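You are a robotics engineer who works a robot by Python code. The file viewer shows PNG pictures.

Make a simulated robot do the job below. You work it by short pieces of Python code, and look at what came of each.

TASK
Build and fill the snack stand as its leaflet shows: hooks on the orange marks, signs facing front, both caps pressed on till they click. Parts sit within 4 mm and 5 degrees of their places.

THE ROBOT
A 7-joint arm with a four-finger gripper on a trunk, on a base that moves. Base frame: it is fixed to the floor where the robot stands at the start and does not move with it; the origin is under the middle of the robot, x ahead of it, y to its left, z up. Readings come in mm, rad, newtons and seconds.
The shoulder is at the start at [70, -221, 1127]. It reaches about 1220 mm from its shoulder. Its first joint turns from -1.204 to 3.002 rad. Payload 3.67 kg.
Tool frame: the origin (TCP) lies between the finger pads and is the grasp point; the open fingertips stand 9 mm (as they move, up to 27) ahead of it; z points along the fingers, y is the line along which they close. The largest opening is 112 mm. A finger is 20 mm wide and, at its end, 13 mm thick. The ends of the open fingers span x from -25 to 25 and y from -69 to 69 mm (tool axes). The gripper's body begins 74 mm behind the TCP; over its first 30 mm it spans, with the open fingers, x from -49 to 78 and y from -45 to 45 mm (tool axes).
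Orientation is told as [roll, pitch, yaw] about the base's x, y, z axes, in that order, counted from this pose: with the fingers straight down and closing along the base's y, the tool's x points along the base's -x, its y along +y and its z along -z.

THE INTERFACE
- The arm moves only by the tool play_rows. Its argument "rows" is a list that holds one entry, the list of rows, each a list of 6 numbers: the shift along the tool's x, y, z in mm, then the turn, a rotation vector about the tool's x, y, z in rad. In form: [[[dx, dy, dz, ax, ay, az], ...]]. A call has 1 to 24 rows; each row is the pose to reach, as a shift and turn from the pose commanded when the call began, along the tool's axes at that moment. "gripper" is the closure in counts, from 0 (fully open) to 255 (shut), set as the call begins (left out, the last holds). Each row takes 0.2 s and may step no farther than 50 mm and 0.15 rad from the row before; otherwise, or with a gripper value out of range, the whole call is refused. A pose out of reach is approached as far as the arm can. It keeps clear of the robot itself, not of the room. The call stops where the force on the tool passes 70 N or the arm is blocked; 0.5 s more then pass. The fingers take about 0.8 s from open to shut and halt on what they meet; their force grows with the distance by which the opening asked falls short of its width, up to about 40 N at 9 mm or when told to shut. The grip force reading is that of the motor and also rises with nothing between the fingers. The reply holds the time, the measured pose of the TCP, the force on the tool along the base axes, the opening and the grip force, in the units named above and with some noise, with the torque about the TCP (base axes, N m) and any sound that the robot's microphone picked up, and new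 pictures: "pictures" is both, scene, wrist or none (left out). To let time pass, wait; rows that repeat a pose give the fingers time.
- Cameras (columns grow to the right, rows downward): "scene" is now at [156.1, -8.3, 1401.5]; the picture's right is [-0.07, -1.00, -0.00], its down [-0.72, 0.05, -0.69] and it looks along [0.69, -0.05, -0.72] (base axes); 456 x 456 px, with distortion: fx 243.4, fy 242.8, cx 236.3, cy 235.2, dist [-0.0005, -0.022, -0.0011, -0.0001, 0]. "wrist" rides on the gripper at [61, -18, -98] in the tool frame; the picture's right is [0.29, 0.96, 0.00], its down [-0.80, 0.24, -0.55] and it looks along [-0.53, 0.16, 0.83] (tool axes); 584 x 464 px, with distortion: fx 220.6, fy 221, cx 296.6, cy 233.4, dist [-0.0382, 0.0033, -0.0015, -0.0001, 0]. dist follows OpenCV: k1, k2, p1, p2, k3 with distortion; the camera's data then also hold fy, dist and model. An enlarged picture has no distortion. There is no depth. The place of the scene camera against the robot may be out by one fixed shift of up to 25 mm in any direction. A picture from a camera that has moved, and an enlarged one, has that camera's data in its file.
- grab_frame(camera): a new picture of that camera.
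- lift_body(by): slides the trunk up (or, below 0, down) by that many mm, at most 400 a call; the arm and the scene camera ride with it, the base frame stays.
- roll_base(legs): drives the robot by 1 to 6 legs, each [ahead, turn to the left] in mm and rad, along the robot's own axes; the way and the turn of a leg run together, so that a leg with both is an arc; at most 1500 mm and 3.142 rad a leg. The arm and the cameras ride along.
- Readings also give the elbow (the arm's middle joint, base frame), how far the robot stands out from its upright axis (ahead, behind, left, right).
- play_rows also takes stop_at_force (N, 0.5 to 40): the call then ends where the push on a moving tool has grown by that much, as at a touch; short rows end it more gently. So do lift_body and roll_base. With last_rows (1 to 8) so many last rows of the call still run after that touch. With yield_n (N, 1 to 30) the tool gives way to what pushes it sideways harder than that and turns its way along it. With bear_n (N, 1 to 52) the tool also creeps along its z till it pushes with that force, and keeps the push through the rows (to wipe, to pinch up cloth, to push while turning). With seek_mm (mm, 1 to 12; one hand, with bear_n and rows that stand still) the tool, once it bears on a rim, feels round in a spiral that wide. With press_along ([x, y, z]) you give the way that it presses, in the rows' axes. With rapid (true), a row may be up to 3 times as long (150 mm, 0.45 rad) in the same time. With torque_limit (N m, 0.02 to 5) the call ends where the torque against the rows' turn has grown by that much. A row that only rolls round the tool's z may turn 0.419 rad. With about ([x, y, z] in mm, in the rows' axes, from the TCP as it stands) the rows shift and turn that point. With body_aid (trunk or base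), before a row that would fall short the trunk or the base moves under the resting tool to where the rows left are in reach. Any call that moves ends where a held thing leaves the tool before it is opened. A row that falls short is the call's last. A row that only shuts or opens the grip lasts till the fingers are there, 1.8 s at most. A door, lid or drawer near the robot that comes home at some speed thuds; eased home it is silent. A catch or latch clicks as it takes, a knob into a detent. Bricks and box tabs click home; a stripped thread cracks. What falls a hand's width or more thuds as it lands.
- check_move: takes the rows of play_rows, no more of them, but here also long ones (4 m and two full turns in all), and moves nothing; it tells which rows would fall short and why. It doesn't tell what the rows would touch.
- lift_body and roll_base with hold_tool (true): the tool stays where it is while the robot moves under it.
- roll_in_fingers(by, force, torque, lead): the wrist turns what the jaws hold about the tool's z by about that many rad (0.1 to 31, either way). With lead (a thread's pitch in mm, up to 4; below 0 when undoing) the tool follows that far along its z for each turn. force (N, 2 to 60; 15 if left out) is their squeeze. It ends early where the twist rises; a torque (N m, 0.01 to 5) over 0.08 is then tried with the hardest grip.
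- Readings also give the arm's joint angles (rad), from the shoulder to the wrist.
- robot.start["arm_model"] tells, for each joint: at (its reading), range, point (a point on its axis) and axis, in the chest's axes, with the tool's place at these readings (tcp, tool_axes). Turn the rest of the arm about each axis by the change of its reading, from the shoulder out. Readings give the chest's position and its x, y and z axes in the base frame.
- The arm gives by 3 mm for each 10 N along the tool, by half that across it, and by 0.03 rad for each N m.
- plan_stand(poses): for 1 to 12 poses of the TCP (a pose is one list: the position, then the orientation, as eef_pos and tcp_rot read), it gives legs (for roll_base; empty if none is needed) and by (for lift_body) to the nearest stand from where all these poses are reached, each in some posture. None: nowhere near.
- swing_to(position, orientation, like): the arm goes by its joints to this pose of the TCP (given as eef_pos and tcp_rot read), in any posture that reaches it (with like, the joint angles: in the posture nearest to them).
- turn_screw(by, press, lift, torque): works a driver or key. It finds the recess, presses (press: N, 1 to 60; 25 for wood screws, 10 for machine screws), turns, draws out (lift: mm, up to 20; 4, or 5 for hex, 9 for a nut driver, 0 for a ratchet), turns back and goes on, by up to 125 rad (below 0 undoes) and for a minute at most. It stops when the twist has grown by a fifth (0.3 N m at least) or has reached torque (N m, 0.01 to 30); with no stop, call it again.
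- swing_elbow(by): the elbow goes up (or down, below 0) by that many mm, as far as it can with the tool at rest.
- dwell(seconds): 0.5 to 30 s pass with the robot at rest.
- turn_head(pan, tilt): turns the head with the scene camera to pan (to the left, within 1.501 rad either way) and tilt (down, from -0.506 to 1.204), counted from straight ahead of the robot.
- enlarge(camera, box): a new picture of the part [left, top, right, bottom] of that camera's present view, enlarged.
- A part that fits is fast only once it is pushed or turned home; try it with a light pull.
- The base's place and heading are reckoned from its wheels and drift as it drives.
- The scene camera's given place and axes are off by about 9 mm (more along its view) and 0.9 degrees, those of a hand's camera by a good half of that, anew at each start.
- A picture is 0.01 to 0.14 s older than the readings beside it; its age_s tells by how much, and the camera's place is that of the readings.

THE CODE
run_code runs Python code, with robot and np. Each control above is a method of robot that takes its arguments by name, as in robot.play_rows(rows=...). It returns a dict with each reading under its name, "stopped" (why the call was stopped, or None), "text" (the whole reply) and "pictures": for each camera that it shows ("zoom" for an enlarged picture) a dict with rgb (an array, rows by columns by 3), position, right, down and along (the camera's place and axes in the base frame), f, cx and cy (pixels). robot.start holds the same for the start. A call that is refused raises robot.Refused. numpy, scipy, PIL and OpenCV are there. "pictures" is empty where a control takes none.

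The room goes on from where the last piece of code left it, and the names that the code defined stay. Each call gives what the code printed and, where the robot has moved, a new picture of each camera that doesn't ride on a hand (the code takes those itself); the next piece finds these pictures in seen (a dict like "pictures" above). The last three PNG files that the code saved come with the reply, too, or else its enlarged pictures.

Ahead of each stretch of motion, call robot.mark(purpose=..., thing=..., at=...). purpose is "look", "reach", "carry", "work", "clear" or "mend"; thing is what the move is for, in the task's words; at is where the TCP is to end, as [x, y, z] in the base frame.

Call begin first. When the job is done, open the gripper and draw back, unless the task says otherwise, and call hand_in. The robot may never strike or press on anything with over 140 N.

Request:
begin()

```text
The code runs in /workdir/runs/start0.
clock: 0.0
eef_pos: [524.8, -498.4, 1102.2]
tcp_rot: [-0.001, 0.001, 0.0]
wrist_force: [-0.5, 0.4, -1.3]
wrist_torque: [0.0, 0.0, 0.01]
gripper_width: 111.8
grasp_force: 0.0
joint angles: [2.96, 0.152, -0.513, 2.089, -0.058, -0.82, -0.492]
elbow: [194.2, -318.7, 1626.3]
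trunk travel left (down, up): [-575.0, 265.0]
robot x, y, heading: [3.5, 2.7, 0.0]
stands out: [593.0, 280.0, 300.0, 577.0]
chest position: [0.2, -0.5, 1126.1]
chest axes: [[1.0, 0.0, -0.0001], [0.0, 1.0, 0.0004], [0.0001, -0.0004, 1.0]]
head pan, tilt: [-0.072, 0.81]
at 0 s; pictures: scene
```

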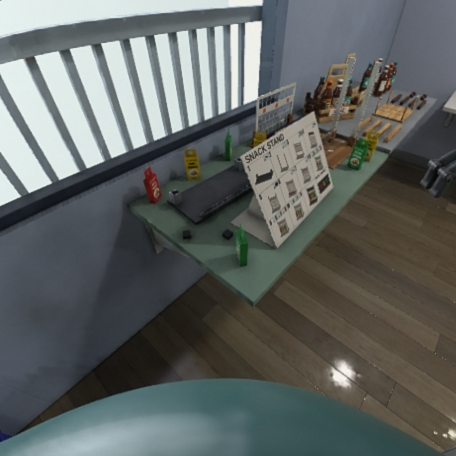

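```python
print({k:(v if k!='pictures' else None) for k,v in robot.start.items()})
from PIL import Image
import cv2
def save(p,name,scale=1):
    im=Image.fromarray(p['rgb'])
    if scale!=1: im=im.resize((int(im.width*scale),int(im.height*scale)),Image.LANCZOS)
    im.save(name)
r=robot.enlarge(camera='scene',box=[130,100,290,260]); save(r['pictures']['zoom'],'a.png',2)
print({k:v for k,v in r['pictures']['zoom'].items() if k!='rgb'}, r['pictures']['zoom']['rgb'].shape)
r=robot.enlarge(camera='scene',box=[220,100,370,250]); save(r['pictures']['zoom'],'b.png',2)
r=robot.enlarge(camera='scene',box=[290,30,440,180]); save(r['pictures']['zoom'],'c.png',2)
```

```text
{'stopped': None, 'text': 'clock: 0.0\neef_pos: [524.8, -498.4, 1102.2]\ntcp_rot: [-0.001, 0.001, 0.0]\nwrist_force: [-0.5, 0.4, -1.3]\nwrist_torque: [0.0, 0.0, 0.01]\ngripper_width: 111.8\ngrasp_force: 0.0\njoint angles: [2.96, 0.152, -0.513, 2.089, -0.058, -0.82, -0.492]\nelbow: [194.2, -318.7, 1626.3]\ntrunk travel left (down, up): [-575.0, 265.0]\nrobot x, y, heading: [3.5, 2.7, 0.0]\nstands out: [593.0, 280.0, 300.0, 577.0]\nchest position: [0.2, -0.5, 1126.1]\nchest axes: [[1.0, 0.0, -0.0001], [0.0, 1.0, 0.0004], [0.0001, -0.0004, 1.0]]\nhead pan, tilt: [-0.072, 0.81]', 'clock': 0.0, 'eef_pos': [524.8, -498.4, 1102.2], 'tcp_rot': [-0.001, 0.001, 0.0], 'wrist_force': [-0.5, 0.4, -1.3], 'wrist_torque': [0.0, 0.0, 0.01], 'gripper_width': 111.8, 'grasp_force': 0.0, 'joint angles': [2.96, 0.152, -0.513, 2.089, -0.058, -0.82, -0.492], 'elbow': [194.2, -318.7, 1626.3], 'trunk travel left (down, up)': [-575.0, 265.0], 'robot x, y, heading': [3.5, 2.7, 0.0], 'stands out': [593.0, 280.0, 300.0, 577.0], 'chest position': [0.2, -0.5, 1126.1], 'chest axes': [[1.0, 0.0, -0.0001], [0.0, 1.0, 0.0004], [0.0001, -0.0004,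 1.0]], 'head pan, tilt': [-0.072, 0.81], 'pictures': None, 'arm_model': {'at': [2.96008, 0.15272, -0.51243, 2.08829, -0.05707, -0.82118, -0.49218], 'range': [[-1.15192, 2.96706], [-0.40143, 2.56563], [-2.56563, 2.56563], [0.03491, 2.51327], [-2.86234, 2.86234], [-2.00713, 2.00713], [-3.00197, 3.00197]], 'point': [[69.9, -135.7, 0.1], [69.9, -221.0, 0.2], [97.7, -244.7, 151.9], [193.5, -317.6, 497.3], [313.5, -384.3, 419.4], [524.1, -497.3, 197.1], [524.1, -497.3, 142.1]], 'axis': [[0.0, -1.0, 0.0004], [0.9836, -0.0001, -0.1805], [0.1784, -0.1516, 0.9722], [0.5061, 0.8615, 0.0415], [0.6451, -0.3462, -0.6812], [-0.4726, -0.8813, 0.0003], [0.0001, -0.0004, -1.0]], 'slides': [False, False, False, False, False, False, False], 'tcp': [524.1, -497.4, -24.4], 'tool_axes': [[-1.0, 0.0, -0.0001], [0.0, 1.0, -0.0004], [0.0001, -0.0004, -1.0]]}}
{'position': array([ 156.1,   -8.3, 1401.5]), 'right': array([-7.180e-02, -9.974e-01, -4.000e-04]), 'down': array([-0.7228,  0.0523, -0.6891]), 'along': array([ 0.6873, -0.0492, -0.7247]), 'f': 689.5, 'cx': 302.9, 'cy': 385.2, 'age_s': 0.09} (456, 456, 3)
at 0 s; pictures: a.png, b.png, c.png
```

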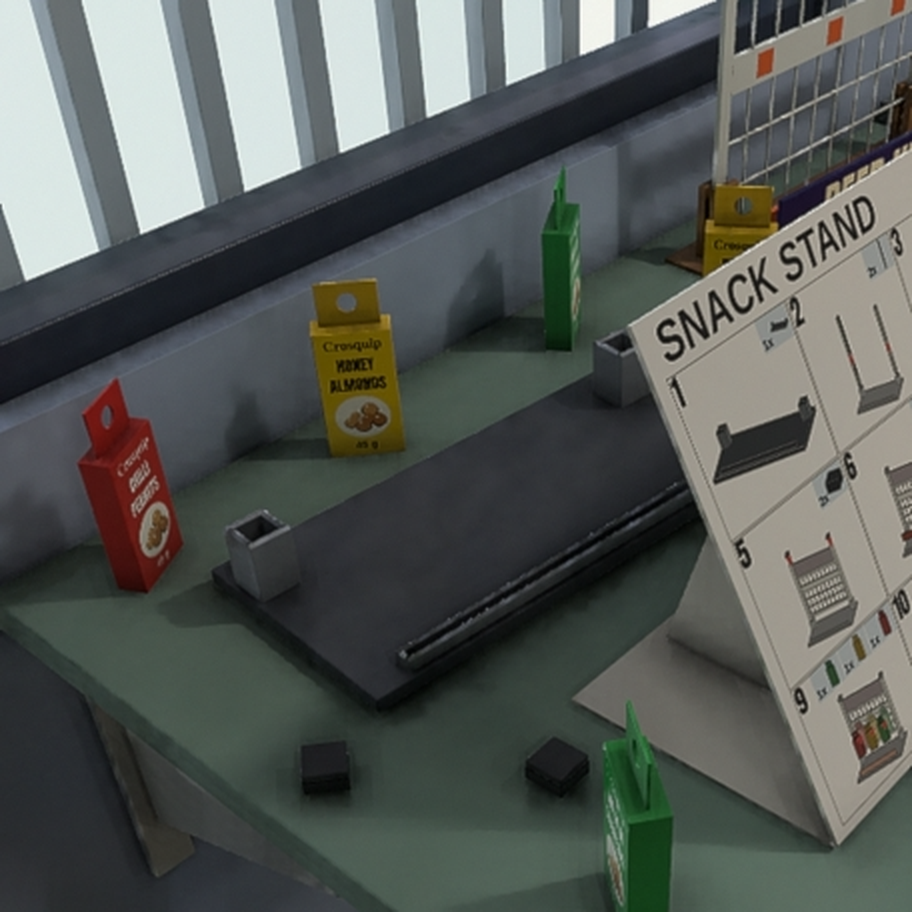

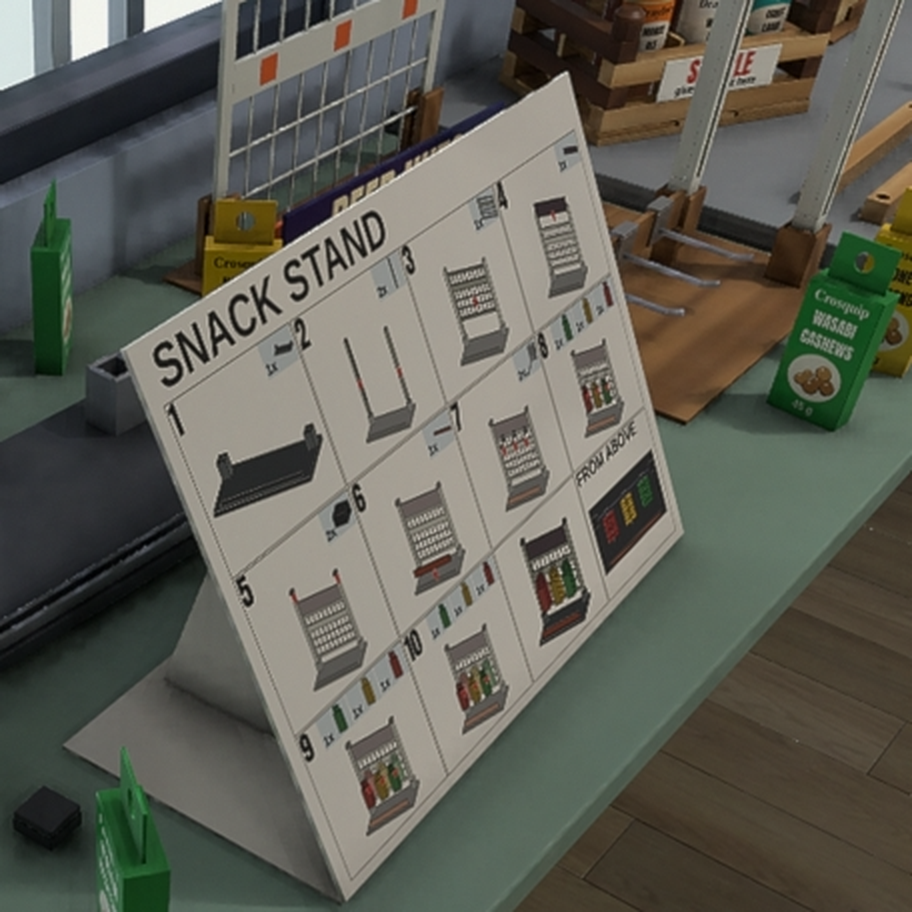

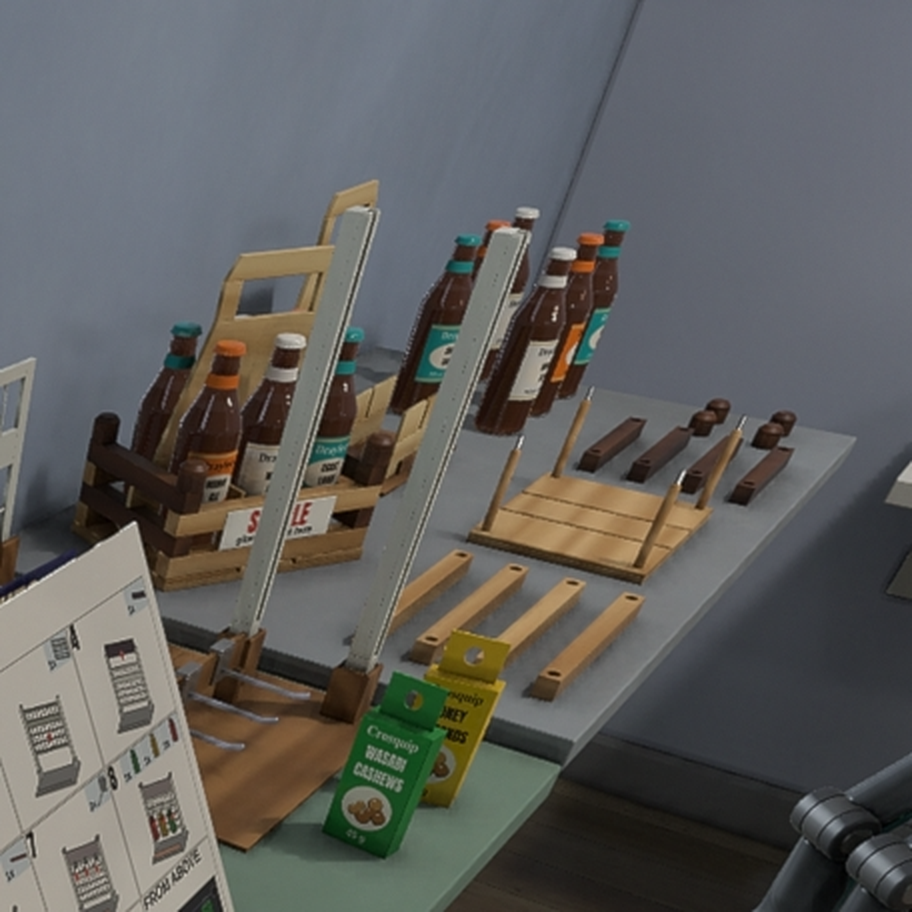

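```python
import pickle
LOG=[]
def zoom(box,name=None,cam='scene',scale=2):
    r=robot.enlarge(camera=cam,box=[int(b) for b in box]); p=r['pictures']['zoom']
    if name: save(p,name,scale)
    return p
Z0={}
Z0['a']=zoom([238,140,308,210],'a.png')
Z0['b']=zoom([270,108,340,178],'b.png')
Z0['c']=zoom([260,175,335,250],'c.png')
S0=robot.grab_frame(camera='scene')['pictures']['scene']
print({k:v for k,v in S0.items() if k!='rgb'})
```

```text
{'position': array([ 156.1,   -8.3, 1401.5]), 'right': array([-7.180e-02, -9.974e-01, -4.000e-04]), 'down': array([-0.7228,  0.0523, -0.6891]), 'along': array([ 0.6873, -0.0492, -0.7247]), 'f': 243.4, 'cx': 236.3, 'cy': 235.2, 'fy': 242.8, 'dist': array([-0.0005, -0.022 , -0.0011, -0.0001,  0.    ]), 'model': 'radial', 'age_s': 0.09}
at 0 s; pictures: a.png, b.png, c.png
```

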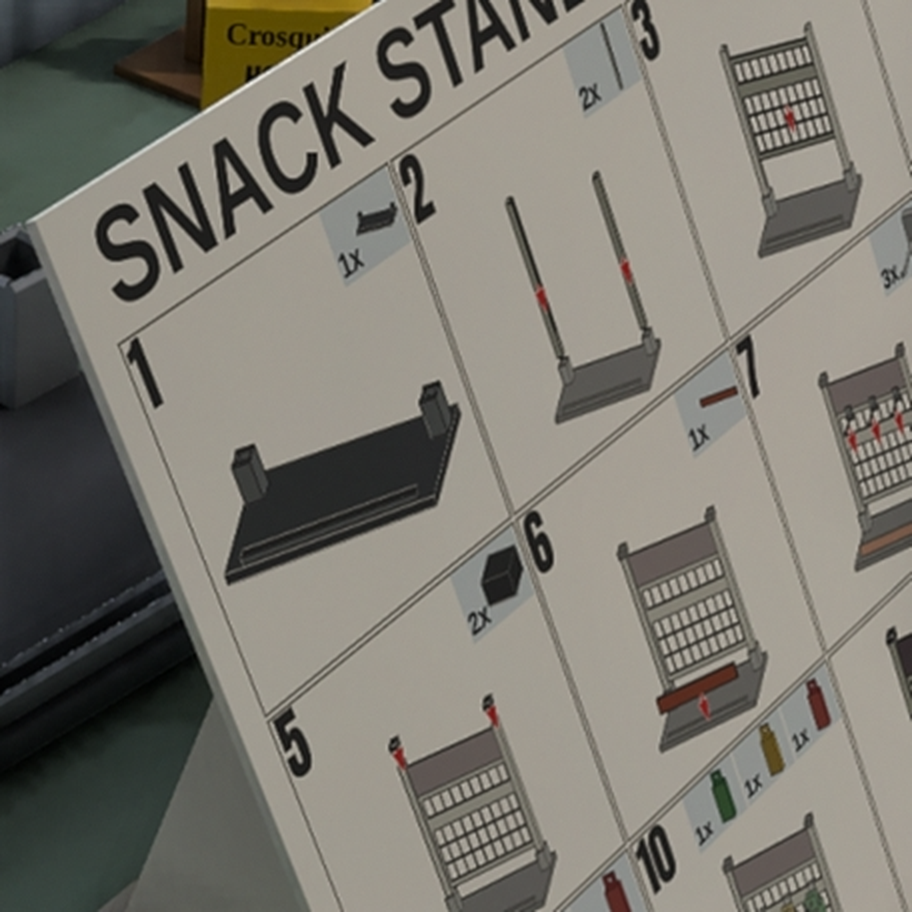

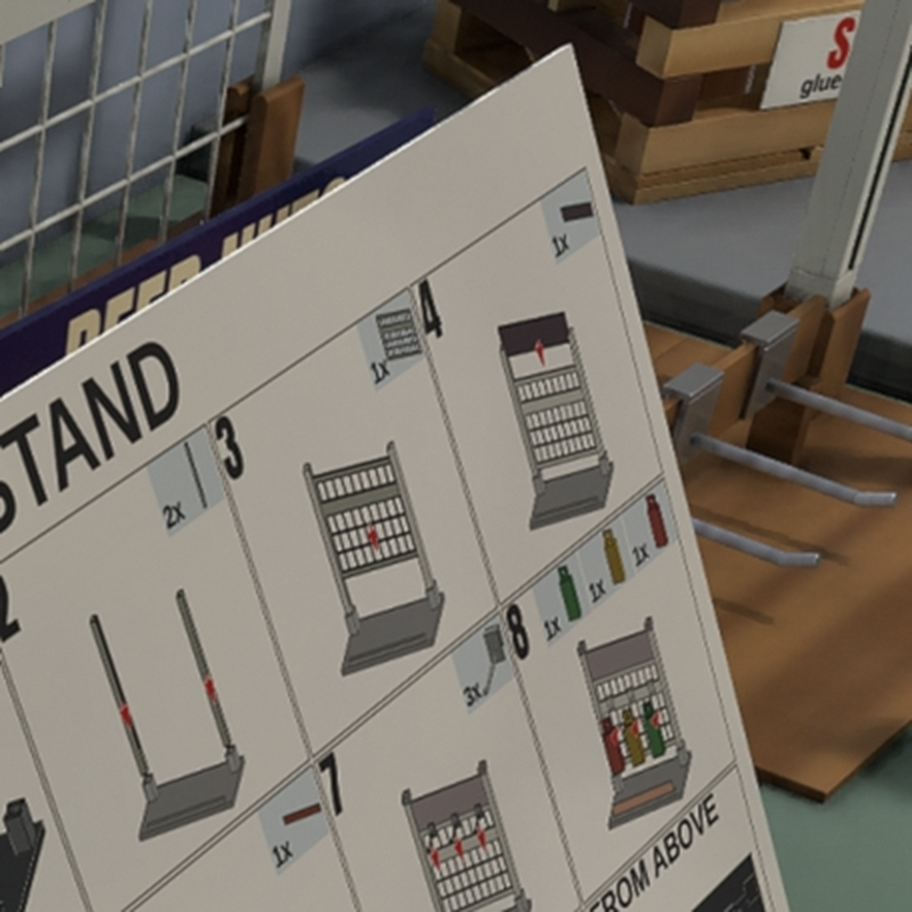

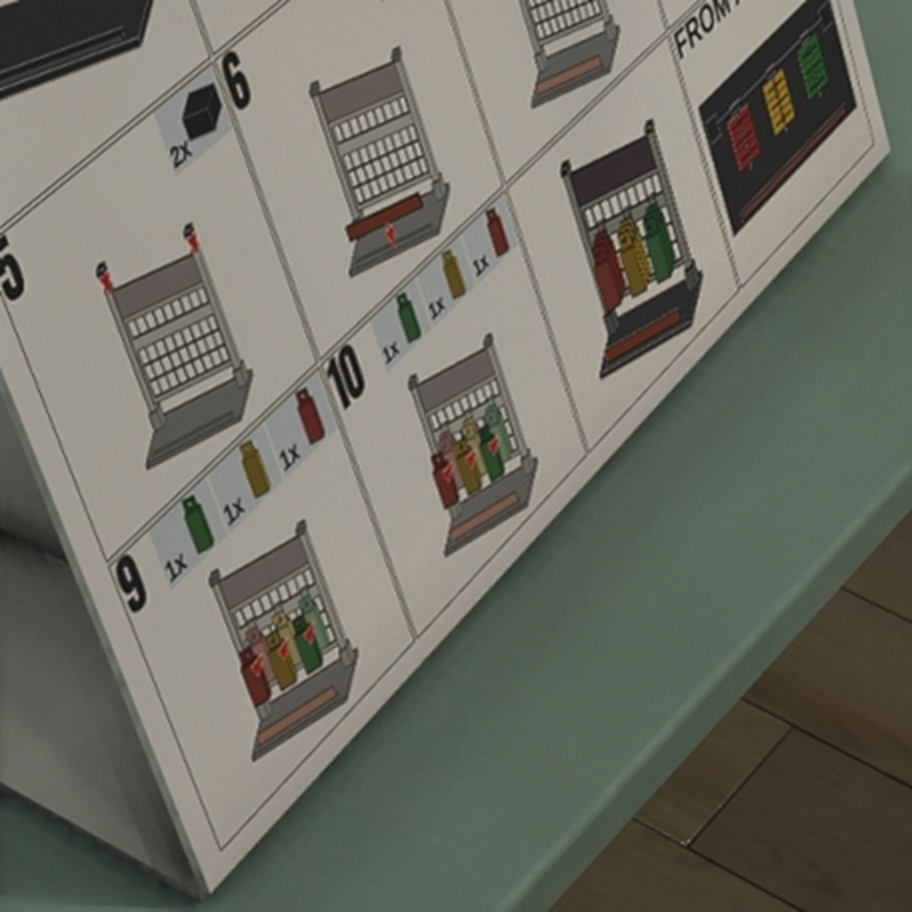

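```python
def ray(p,u,v):
    if 'dist' in p and p.get('dist') is not None:
        K=np.array([[p['f'],0,p['cx']],[0,p.get('fy',p['f']),p['cy']],[0,0,1.]])
        x,y=cv2.undistortPoints(np.array([[[u,v]]],float),K,np.array(p['dist'],float))[0,0]
    else:
        x=(u-p['cx'])/p['f']; y=(v-p['cy'])/p.get('fy',p['f'])
    d=np.array(p['along'])+x*np.array(p['right'])+y*np.array(p['down'])
    return np.array(p['position'],float),d/np.linalg.norm(d)
def onz(p,u,v,z):
    o,d=ray(p,u,v); return o+d*(z-o[2])/d[2]
def proj(p,P):
    P=np.atleast_2d(np.array(P,float))-np.array(p['position'])
    c=np.stack([P@np.array(p['right']),P@np.array(p['down']),P@np.array(p['along'])],1)
    K=np.array([[p['f'],0,p['cx']],[0,p.get('fy',p['f']),p['cy']],[0,0,1.]])
    D=np.array(p['dist'],float) if p.get('dist') is not None else np.zeros(5)
    return cv2.projectPoints(c,np.zeros(3),np.zeros(3),K,D)[0][:,0]
def tri(obs):
    A=np.zeros((3,3));b=np.zeros(3);R=[]
    for p,u,v in obs:
        o,d=ray(p,u,v);M=np.eye(3)-np.outer(d,d);A+=M;b+=M@o;R.append((o,M))
    X=np.linalg.solve(A,b)
    return X,[round(float(np.linalg.norm(M@(X-o))),1) for o,M in R]
np.set_printoptions(precision=3,suppress=True,linewidth=160)
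for h in (750,850):
  print(h)
  for n,uv in dict(near=(253,302),left=(130,207),farfront=(382,156),leafL=(277,248),leafR=(332,188),baseFL=(196,223),baseBL=(167,201),grey_far=(431,102)).items():
    print(n,onz(S0,*uv,h))
print('floor',onz(S0,440,195,0),onz(S0,150,300,0),onz(S0,60,385,0), onz(S0,400,175,0))
save(S0,'a.png',2)
```

```text
750
near [500.388 -81.883 750.   ]
left [967.224 376.383 750.   ]
farfront [1304.626 -877.059  750.   ]
leafL [ 701.486 -190.839  750.   ]
leafR [1037.481 -506.333  750.   ]
baseFL [850.505  98.667 750.   ]
baseBL [996.378 227.736 750.   ]
grey_far [ 2135.994 -1720.554   750.   ]
850
near [447.542 -70.589 850.   ]
left [842.723 317.337 850.   ]
farfront [1128.337 -743.711  850.   ]
leafL [ 617.773 -162.821  850.   ]
leafR [ 902.196 -429.889  850.   ]
baseFL [743.919  82.248 850.   ]
baseBL [867.402 191.506 850.   ]
grey_far [ 1832.096 -1457.737   850.   ]
floor [ 1872.191 -2083.194    -0.   ] [957.08  483.489   0.   ] [499.296 864.303   0.   ] [ 2228.701 -1874.32      0.   ]
at 0 s; pictures: a.png
```

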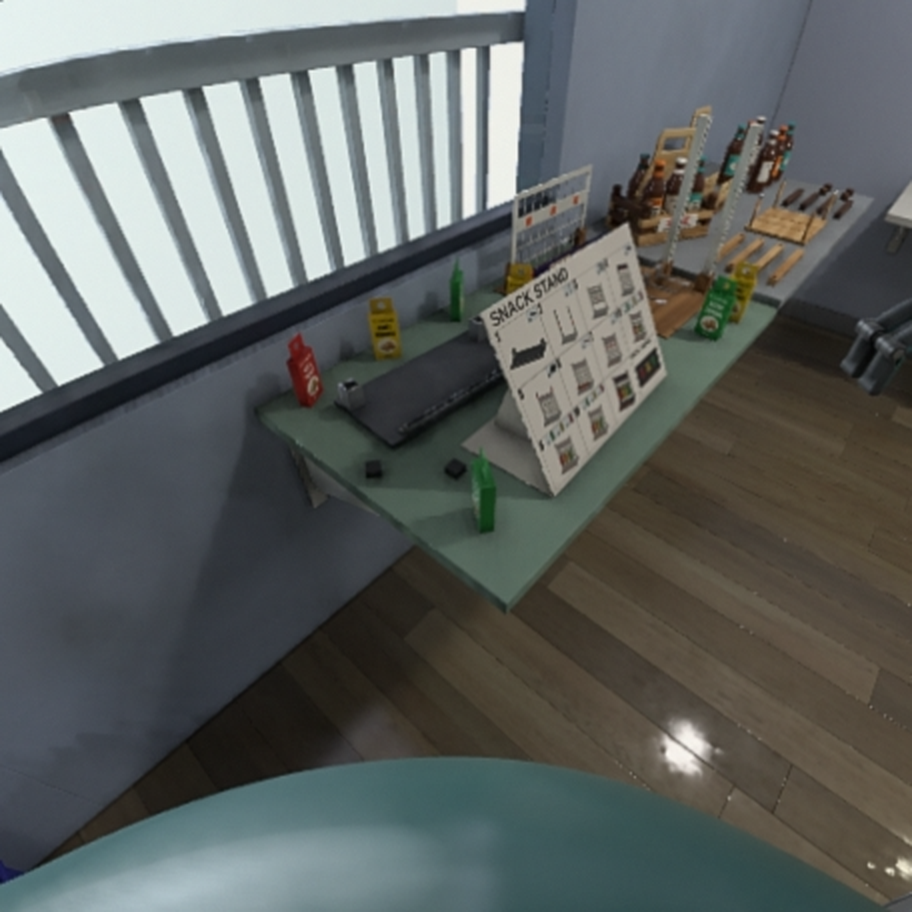

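```python
print(onz(S0,15,432,0),onz(S0,207,274,0))
robot.mark(purpose='look',thing='floor in front of the table',at=[525,-498,1102])
r=robot.turn_head(pan=-0.95,tilt=0.8)
S1=r['pictures']['scene'];save(S1,'a.png',2)
print(r['text']);print({k:v for k,v in S1.items() if k!='rgb'})
```

```text
[ 291.759 1015.897    0.   ] [1130.391  124.775    0.   ]
clock: 1.6
eef_pos: [524.8, -498.4, 1102.1]
tcp_rot: [-0.001, 0.001, 0.0]
wrist_force: [0.6, -0.5, -0.6]
wrist_torque: [0.0, 0.02, -0.02]
gripper_width: 111.8
grasp_force: 0.1
joint angles: [2.96, 0.152, -0.513, 2.087, -0.058, -0.82, -0.492]
elbow: [194.2, -318.7, 1626.3]
trunk travel left (down, up): [-575.0, 265.0]
robot x, y, heading: [3.5, 2.7, 0.0]
stands out: [593.0, 280.0, 300.0, 577.0]
chest position: [0.2, -0.5, 1126.1]
chest axes: [[1.0, 0.0, -0.0001], [0.0, 1.0, 0.0004], [0.0001, -0.0004, 1.0]]
head pan, tilt: [-0.949, 0.798]
{'position': array([ 112.5,  -87.8, 1402.8]), 'right': array([-0.814, -0.581, -0.   ]), 'down': array([-0.416,  0.583, -0.698]), 'along': array([ 0.406, -0.568, -0.716]), 'f': 243.4, 'cx': 236.3, 'cy': 235.2, 'fy': 242.8, 'dist': array([-0.001, -0.022, -0.001, -0.   ,  0.   ]), 'model': 'radial', 'age_s': 0.115}
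at 2 s; pictures: scene, a.png
```

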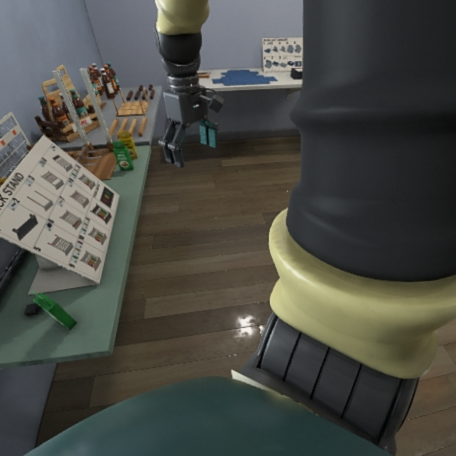

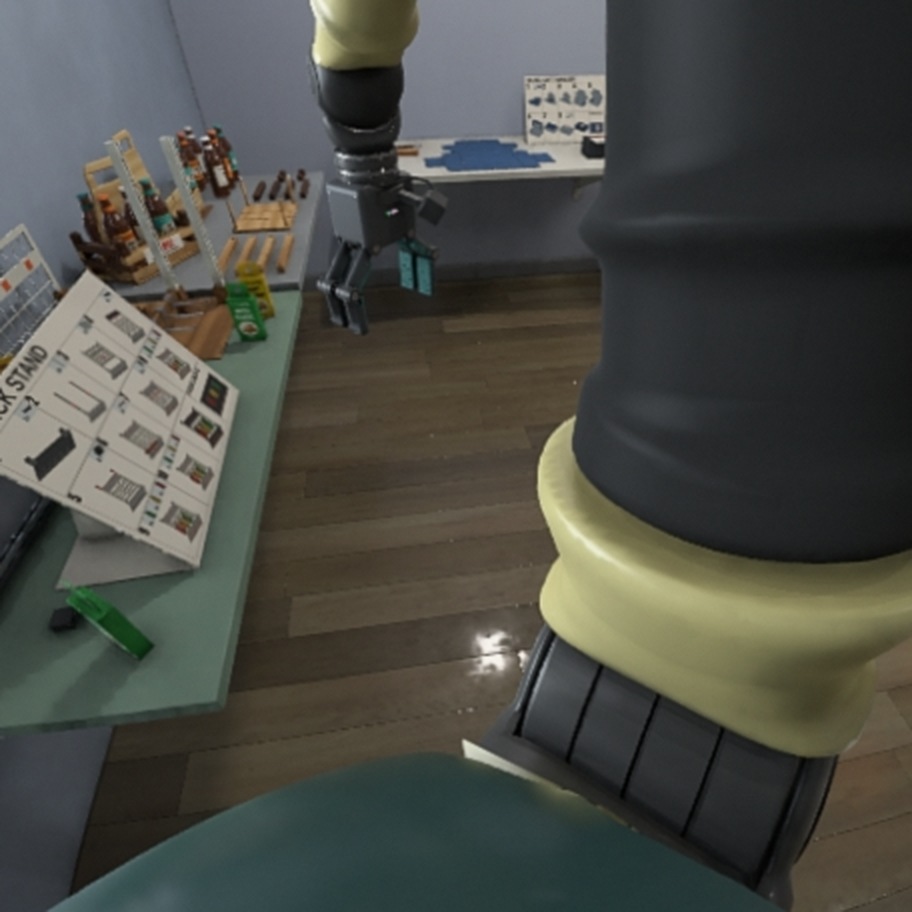

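```python
import time,datetime
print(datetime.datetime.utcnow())
robot.mark(purpose='look',thing='parts of the snack stand behind the leaflet',at=[525,-498,1362])
r=robot.lift_body(by=260)
r=robot.turn_head(pan=-0.072,tilt=0.81)
S2=r['pictures']['scene'];save(S2,'a.png',2)
print(r['text']);print({k:v for k,v in S2.items() if k!='rgb'})
def mosaic(box,mag=4,cam='scene'):
    # hi-res undistorted pinhole picture of the part box of the present view
    base=robot.grab_frame(camera=cam)['pictures'][cam]
    H,W=base['rgb'].shape[:2]
    F=base['f']*mag
    tw=W/mag; th=H/mag
    x0,y0,x1,y1=box
    nx=max(1,int(np.ceil((x1-x0-tw)/(tw*0.88)))+1); ny=max(1,int(np.ceil((y1-y0-th)/(th*0.88)))+1)
    xs=np.linspace(x0,max(x0,x1-tw),nx); ys=np.linspace(y0,max(y0,y1-th),ny)
    tiles=[]
    for yy in ys:
        for xx in xs:
            b=[max(0,int(round(xx))),max(0,int(round(yy))),min(W,int(round(xx+tw))),min(H,int(round(yy+th)))]
            tiles.append(robot.enlarge(camera=cam,box=b)['pictures']['zoom'])
    lo=np.array([1e9,1e9]);hi=-lo
    for t in tiles:
        h,w=t['rgb'].shape[:2]
        lo=np.minimum(lo,[(0-t['cx'])/t['f'],(0-t['cy'])/t['f']]); hi=np.maximum(hi,[(w-1-t['cx'])/t['f'],(h-1-t['cy'])/t['f']])
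    cx,cy=-lo*F; w,h=((hi-lo)*F).astype(int)+1
    acc=np.zeros((h,w,3),np.float32);wt=np.zeros((h,w),np.float32)
    for t in tiles:
        s=F/t['f'];M=np.array([[s,0,cx-s*t['cx']],[0,s,cy-s*t['cy']]])
        hh,ww=t['rgb'].shape[:2]
        m=np.outer(np.minimum(np.arange(hh),np.arange(hh)[::-1])+.01,np.minimum(np.arange(ww),np.arange(ww)[::-1])+.01).astype(np.float32)
        mw=cv2.warpAffine(m,M,(int(w),int(h)))
        acc+=cv2.warpAffine(t['rgb'].astype(np.float32),M,(int(w),int(h)),flags=cv2.INTER_CUBIC,borderMode=cv2.BORDER_REPLICATE)*mw[...,None];wt+=mw
    t=tiles[0]
    return dict(rgb=np.clip(acc/np.maximum(wt,1e-6)[...,None],0,255).astype(np.uint8),position=t['position'],right=t['right'],down=t['down'],along=t['along'],f=F,cx=cx,cy=cy)
t=time.time()
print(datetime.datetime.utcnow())
```

```text
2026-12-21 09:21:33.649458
clock: 7.0
eef_pos: [523.8, -499.4, 1362.1]
tcp_rot: [0.001, 0.001, 0.0]
wrist_force: [-0.1, 0.9, -0.5]
wrist_torque: [0.01, 0.0, 0.03]
gripper_width: 111.8
grasp_force: 0.0
joint angles: [2.958, 0.152, -0.513, 2.089, -0.056, -0.82, -0.494]
elbow: [194.4, -316.0, 1885.0]
trunk travel left (down, up): [-835.0, 5.0]
robot x, y, heading: [3.5, 2.7, 0.0]
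stands out: [593.0, 280.0, 300.0, 577.0]
chest position: [-0.2, -1.3, 1387.5]
chest axes: [[1.0, 0.0, -0.0001], [0.0, 1.0, 0.0004], [0.0001, -0.0004, 1.0]]
head pan, tilt: [-0.073, 0.808]
{'position': array([ 156.3,   -8.5, 1661.7]), 'right': array([-0.073, -0.997, -0.   ]), 'down': array([-0.721,  0.053, -0.691]), 'along': array([ 0.689, -0.05 , -0.723]), 'f': 243.4, 'cx': 236.3, 'cy': 235.2, 'fy': 242.8, 'dist': array([-0.001, -0.022, -0.001, -0.   ,  0.   ]), 'model': 'radial', 'age_s': 0.087}
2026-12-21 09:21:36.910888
at 7 s; pictures: scene, a.png
```

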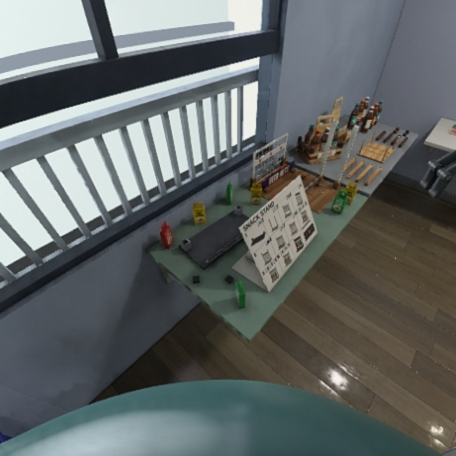

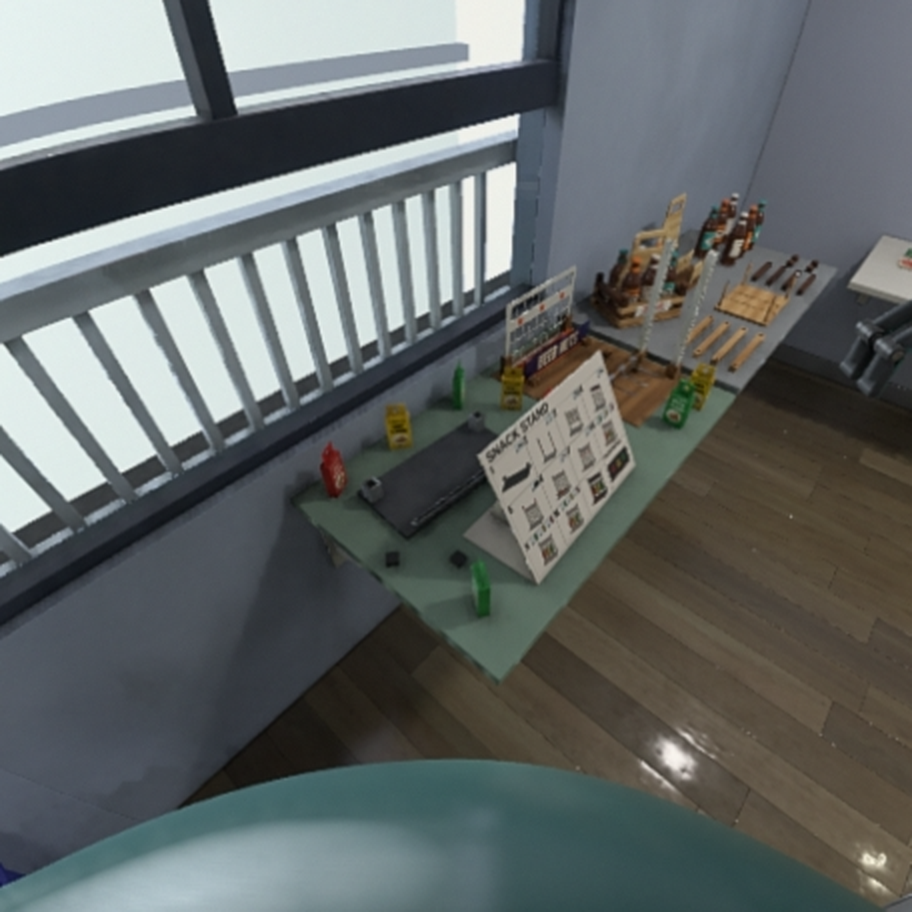

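```python
t=time.time()
M2=mosaic([135,110,385,350],mag=6)
print(M2['rgb'].shape,time.time()-t)
def crop(p,box,name,scale=1,grid=0,pts=None):
    x0,y0,x1,y1=[int(b) for b in box]
    im=Image.fromarray(p['rgb']).crop((x0,y0,x1,y1))
    if scale!=1: im=im.resize((int(im.width*scale),int(im.height*scale)),Image.BICUBIC)
    a=np.array(im)
    if grid:
        for x in range((x0//grid+1)*grid,x1,grid):
            X=int((x-x0+.5)*scale-.5); cv2.line(a,(X,0),(X,8),(255,255,0),1); cv2.putText(a,str(x),(X-12,20),0,0.38,(255,255,0),1)
        for y in range((y0//grid+1)*grid,y1,grid):
            Y=int((y-y0+.5)*scale-.5); cv2.line(a,(0,Y),(8,Y),(255,255,0),1); cv2.putText(a,str(y),(10,Y+4),0,0.38,(255,255,0),1)
    if pts is not None:
        for q in pts:
            cv2.drawMarker(a,(int(round((q[0]-x0+.5)*scale-.5)),int(round((q[1]-y0+.5)*scale-.5))),(255,0,255),cv2.MARKER_CROSS,9,1)
    Image.fromarray(a).save(name)
save(M2,'a.png')
crop(M2,[620,150,1320,650],'b.png',2)
print(tri([(S0,253,302),(S2,249.5,340)]),tri([(S0,277,247),(S2,269,291.5)]))
```

```text
(1457, 1512, 3) 12.901174545288086
(array([464.406, -74.965, 817.808]), [0.8, 0.8]) (array([ 637.833, -169.623,  830.617]), [0.6, 0.6])
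at 7 s; pictures: a.png, b.png
```

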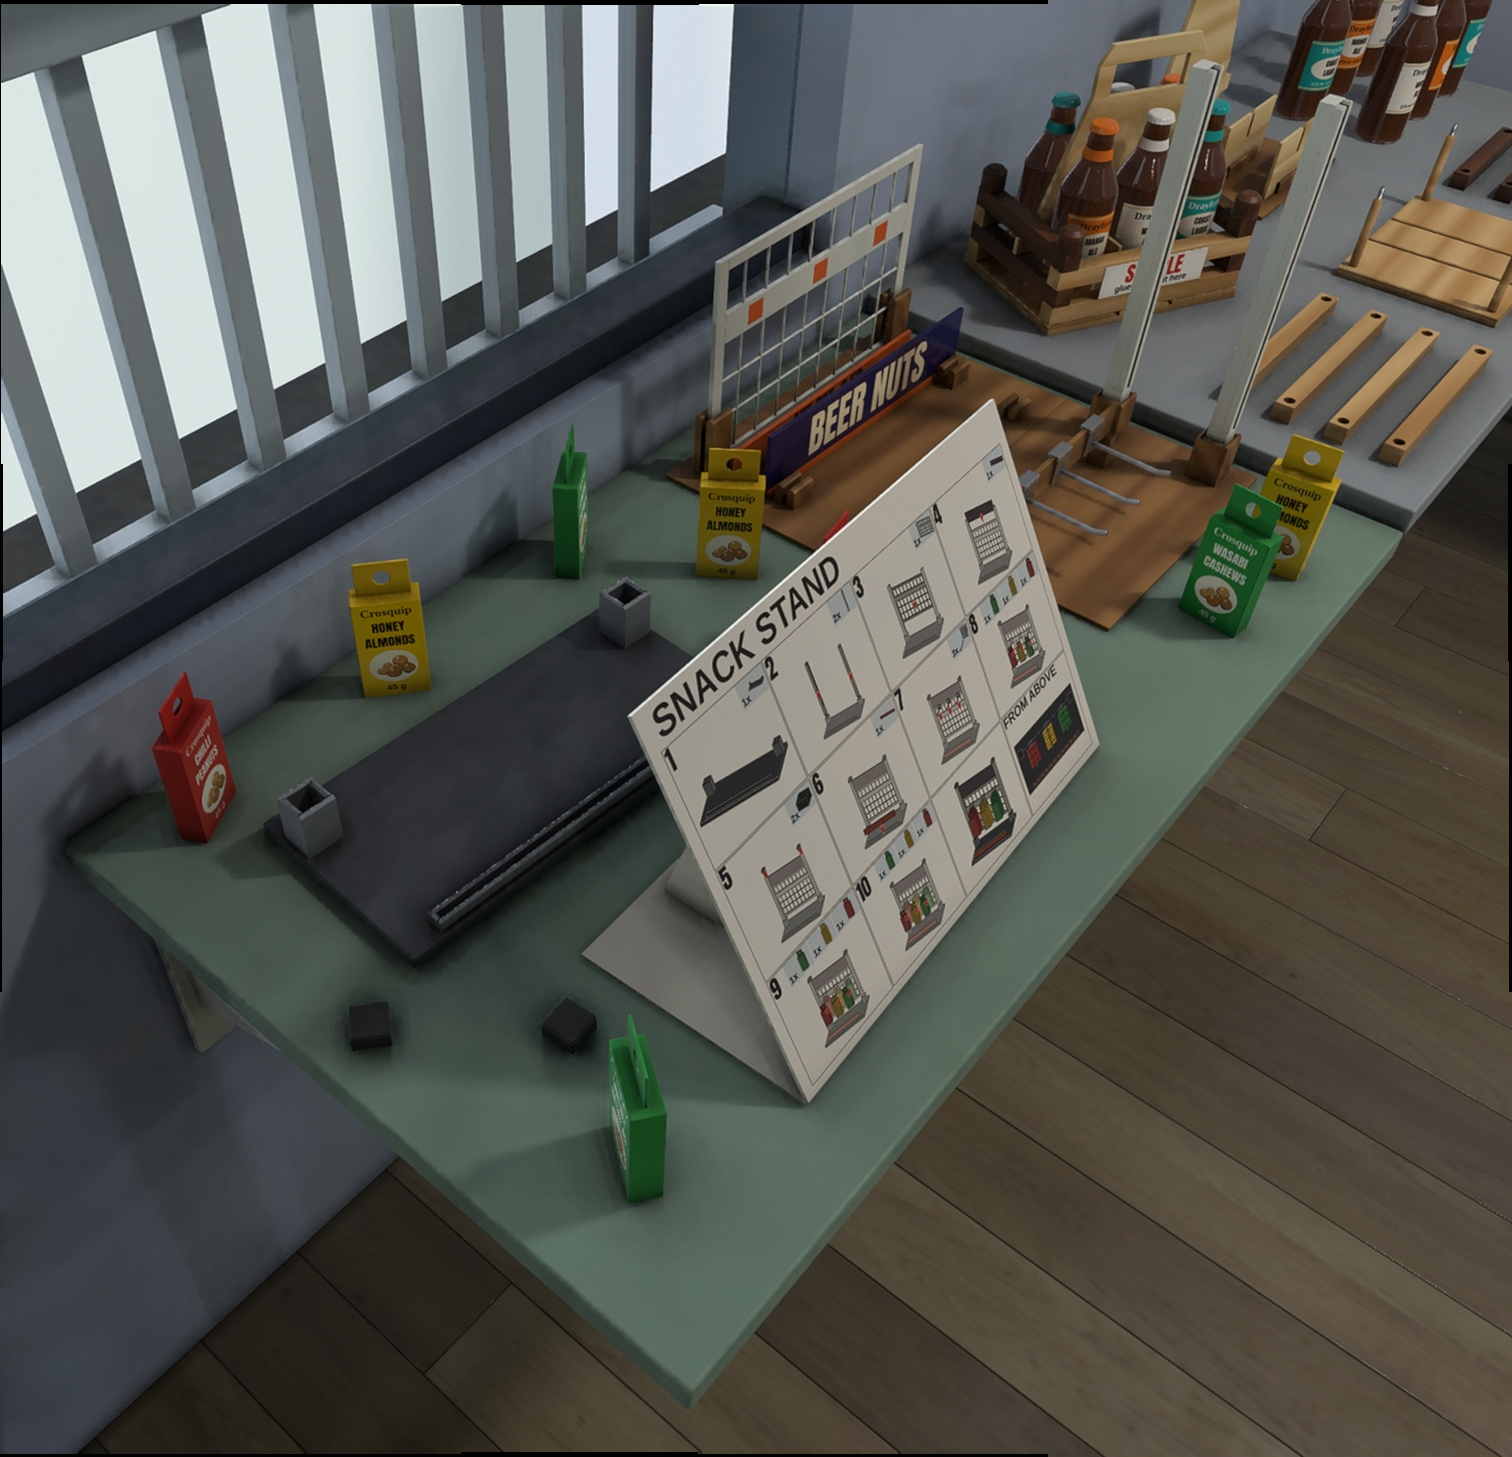

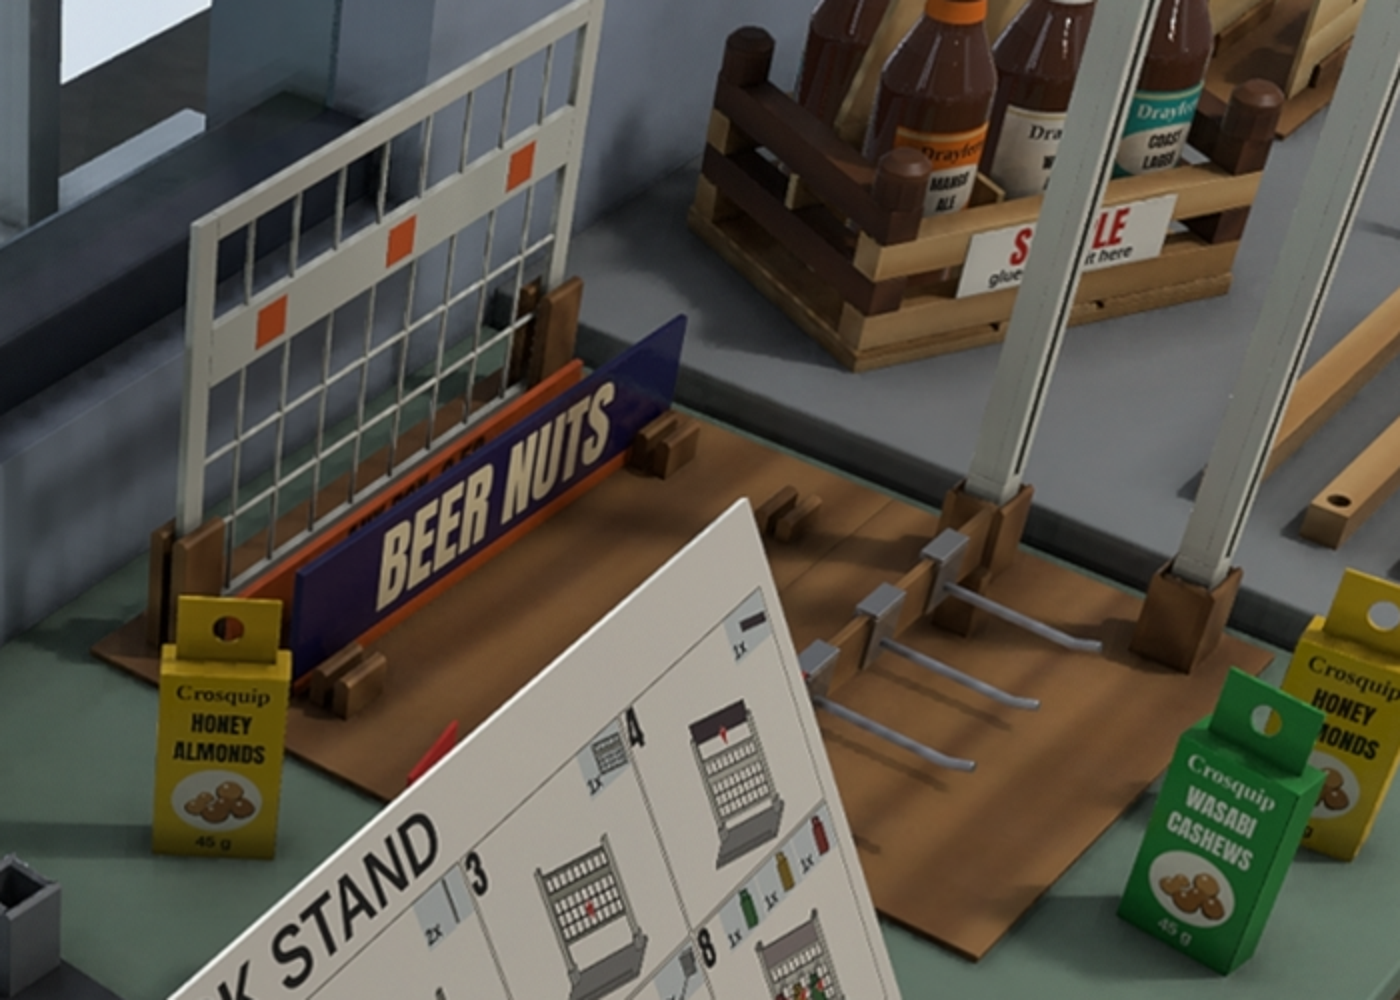

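```python
h=825
c0=onz(M2,690,1392,h);c1=onz(M2,1403,535,h);c2=onz(M2,68,842,h)
print(c0,c1,c2,np.degrees(np.arctan2(*(c1-c0)[[1,0]])),np.degrees(np.arctan2(*(c2-c0)[[1,0]])))
th=np.arctan2(*(c1-c0)[[1,0]])+np.pi/2
def tb(P):
    return np.array([P[0]*np.cos(th)+P[1]*np.sin(th),-P[0]*np.sin(th)+P[1]*np.cos(th),P[2]])
for n,(u,v,z) in dict(c0=(690,1392,0),c1=(1403,535,0),c2=(68,842,0),leafL=(806,1104,0),leafR=(1099,745,0),foot=(583,955,0),baseFL=(414,968,0),baseBL=(264,835,0),sockL=(310,856,8),sockR=(627,647,8),
   red=(200,841,0),y1=(396,695,0),g1=(570,577,0),y2=(728,578,0),g2=(645,1199,0),g3=(1236,636,0),y3=(1297,579,0),cap1=(370,1040,0),cap2=(570,1040,0),boardBL=(667,477,0),boardFL=(1108,630,0),boardFR=(1260,480,0),post2=(1215,485,3),panelL=(712,478,3)).items():
    print(n,tb(onz(M2,u,v,h+z)))
def height(p,foot,u,v):
    o,d=ray(p,u,v); t=((foot[:2]-o[:2])@d[:2])/(d[:2]@d[:2]); return o+t*d
print('post top',tb(height(M2,onz(M2,1209,470,h+3),1336,101)))
print('panel top',tb(height(M2,onz(M2,712,470,h+3),722,262)))
print('red top',tb(height(M2,onz(M2,396,690,h),380,561)))
print(tb(tri([(M2,628,714),(S0,220+125/912*150,100+351/912*150)])[0]),tb(tri([(M2,992,400),(S0,220+568/912*150,100+72/912*150)])[0]))
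```

```text
[461.024 -74.544 825.   ] [1186.145 -820.087  825.   ] [897.387 347.172 825.   ] -45.7955746481207 44.02209569945456
c0 [ 278.514 -374.873  825.   ]
c1 [  278.514 -1414.889   825.   ]
c2 [ 885.353 -376.804  825.   ]
leafL [ 338.264 -565.272  825.   ]
leafR [ 355.811 -982.682  825.   ]
foot [ 525.648 -556.819  825.   ]
baseFL [ 606.271 -470.421  825.   ]
baseBL [ 780.6   -479.022  825.   ]
sockL [ 732.689 -485.036  833.   ]
sockR [ 709.249 -813.516  833.   ]
red [ 811.929 -443.275  825.   ]
y1 [ 818.968 -648.899  825.   ]
g1 [ 815.283 -856.947  825.   ]
y2 [ 708.105 -950.136  825.   ]
g2 [ 373.093 -446.19   825.   ]
g3 [  331.963 -1179.036   825.   ]
y3 [  325.104 -1288.003   825.   ]
cap1 [ 585.275 -410.666  825.   ]
cap2 [ 485.153 -499.523  825.   ]
boardBL [  848.285 -1031.537   825.   ]
boardFL [  418.238 -1112.934   825.   ]
boardFR [  415.283 -1408.996   825.   ]
post2 [  443.003 -1367.915   828.   ]
panelL [  812.006 -1055.875   828.   ]
post top [  461.013 -1386.377  1180.823]
panel top [  821.88  -1064.966  1044.061]
red top [ 822.018 -654.806  960.356]
[ 495.696 -568.485 1073.34 ] [ 510.638 -984.507 1076.375]
at 7 s; pictures: none, as the robot has not moved
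```

```python
p0=tb(np.array([3.5,2.7,0]))[:2]; h0=-th
tgt=np.array([-60,-635.]);R=100
hd=np.radians(-105)
for i in range(20):
    d=tgt-p0-R*np.array([-np.sin(hd),-1+np.cos(hd)]); hd=np.arctan2(d[1],d[0])
legs=[[0,float(hd-h0)],[float(np.linalg.norm(d)),0],[float(-hd*R),float(-hd)]]
print(np.degrees(th),legs)
def fromtb(P): return np.array([P[0]*np.cos(th)-P[1]*np.sin(th),P[0]*np.sin(th)+P[1]*np.cos(th),P[2]])
robot.mark(purpose='reach',thing='stand in front of the snack stand and its posts',at=fromtb([460,-1137,1362]).tolist())
r=robot.roll_base(legs=legs)
print(r['text'])
S3=r['pictures']['scene'];save(S3,'a.png',2)
```

```text
44.2044253518793 [[0, -1.1060117717588542], [528.9909524527338, 0], [187.7524538101201, 1.877524538101201]]
clock: 17.2
eef_pos: [1102.2, -507.4, 1362.8]
tcp_rot: [0.0, -0.001, 0.762]
wrist_force: [-0.1, 0.4, 0.1]
wrist_torque: [0.04, 0.0, -0.01]
gripper_width: 111.8
grasp_force: 0.0
joint angles: [2.96, 0.152, -0.513, 2.089, -0.056, -0.822, -0.494]
elbow: [737.4, -603.9, 1884.3]
trunk travel left (down, up): [-835.0, 5.0]
robot x, y, heading: [378.2, -506.7, 0.763]
stands out: [592.0, 280.0, 300.0, 577.0]
chest position: [378.4, -509.2, 1386.5]
chest axes: [[0.7235, 0.6904, 0.0005], [-0.6904, 0.7235, 0.0005], [0.0, -0.0008, 1.0]]
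head pan, tilt: [-0.073, 0.808]
cut short: leg 3
at 17 s; pictures: scene, a.png
```

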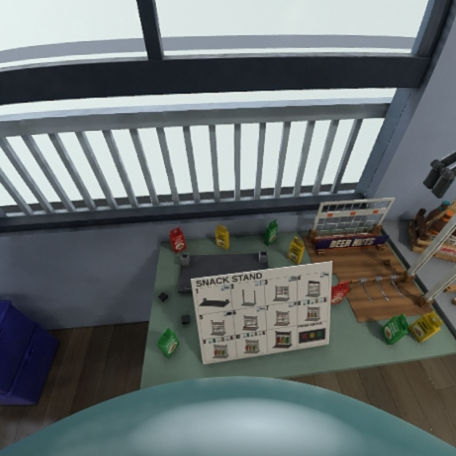

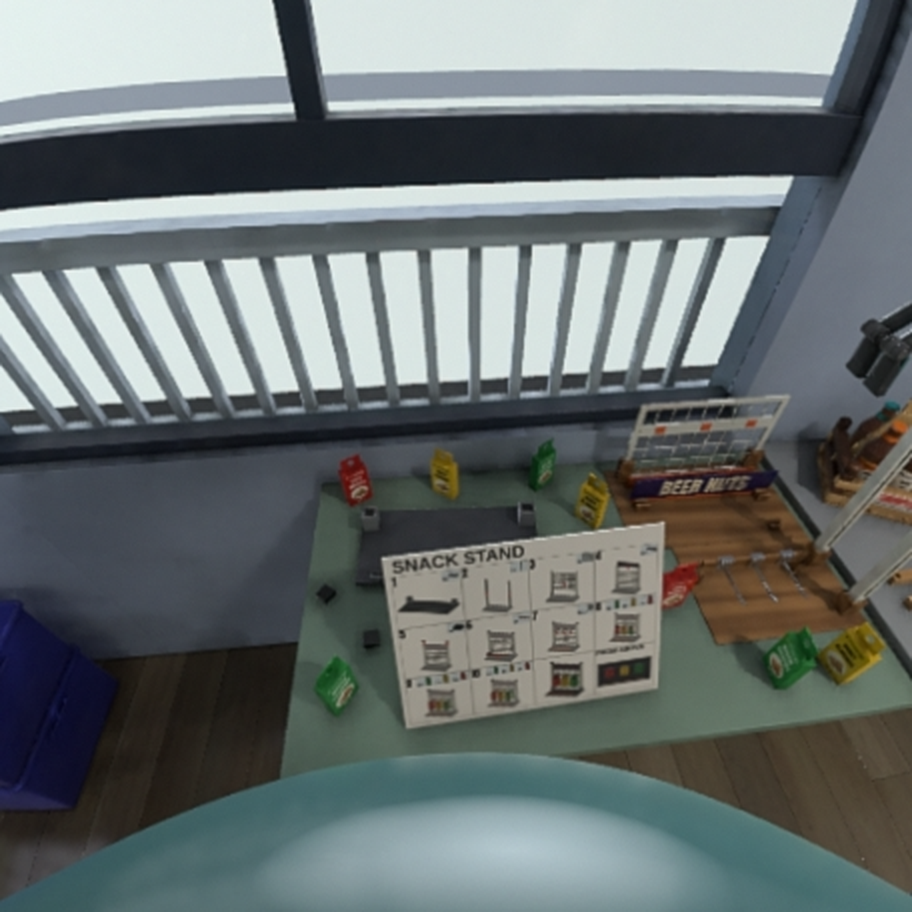

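```python
print(r['stopped'],[k for k in r])
M3=mosaic([135,185,456,385],mag=6)
save(M3,'a.png');print(M3['rgb'].shape)
```

```text
None ['stopped', 'text', 'clock', 'eef_pos', 'tcp_rot', 'wrist_force', 'wrist_torque', 'gripper_width', 'grasp_force', 'joint angles', 'elbow', 'trunk travel left (down, up)', 'robot x, y, heading', 'stands out', 'chest position', 'chest axes', 'head pan, tilt', 'cut short', 'pictures']
(1258, 1987, 3)
at 17 s; pictures: a.png
```

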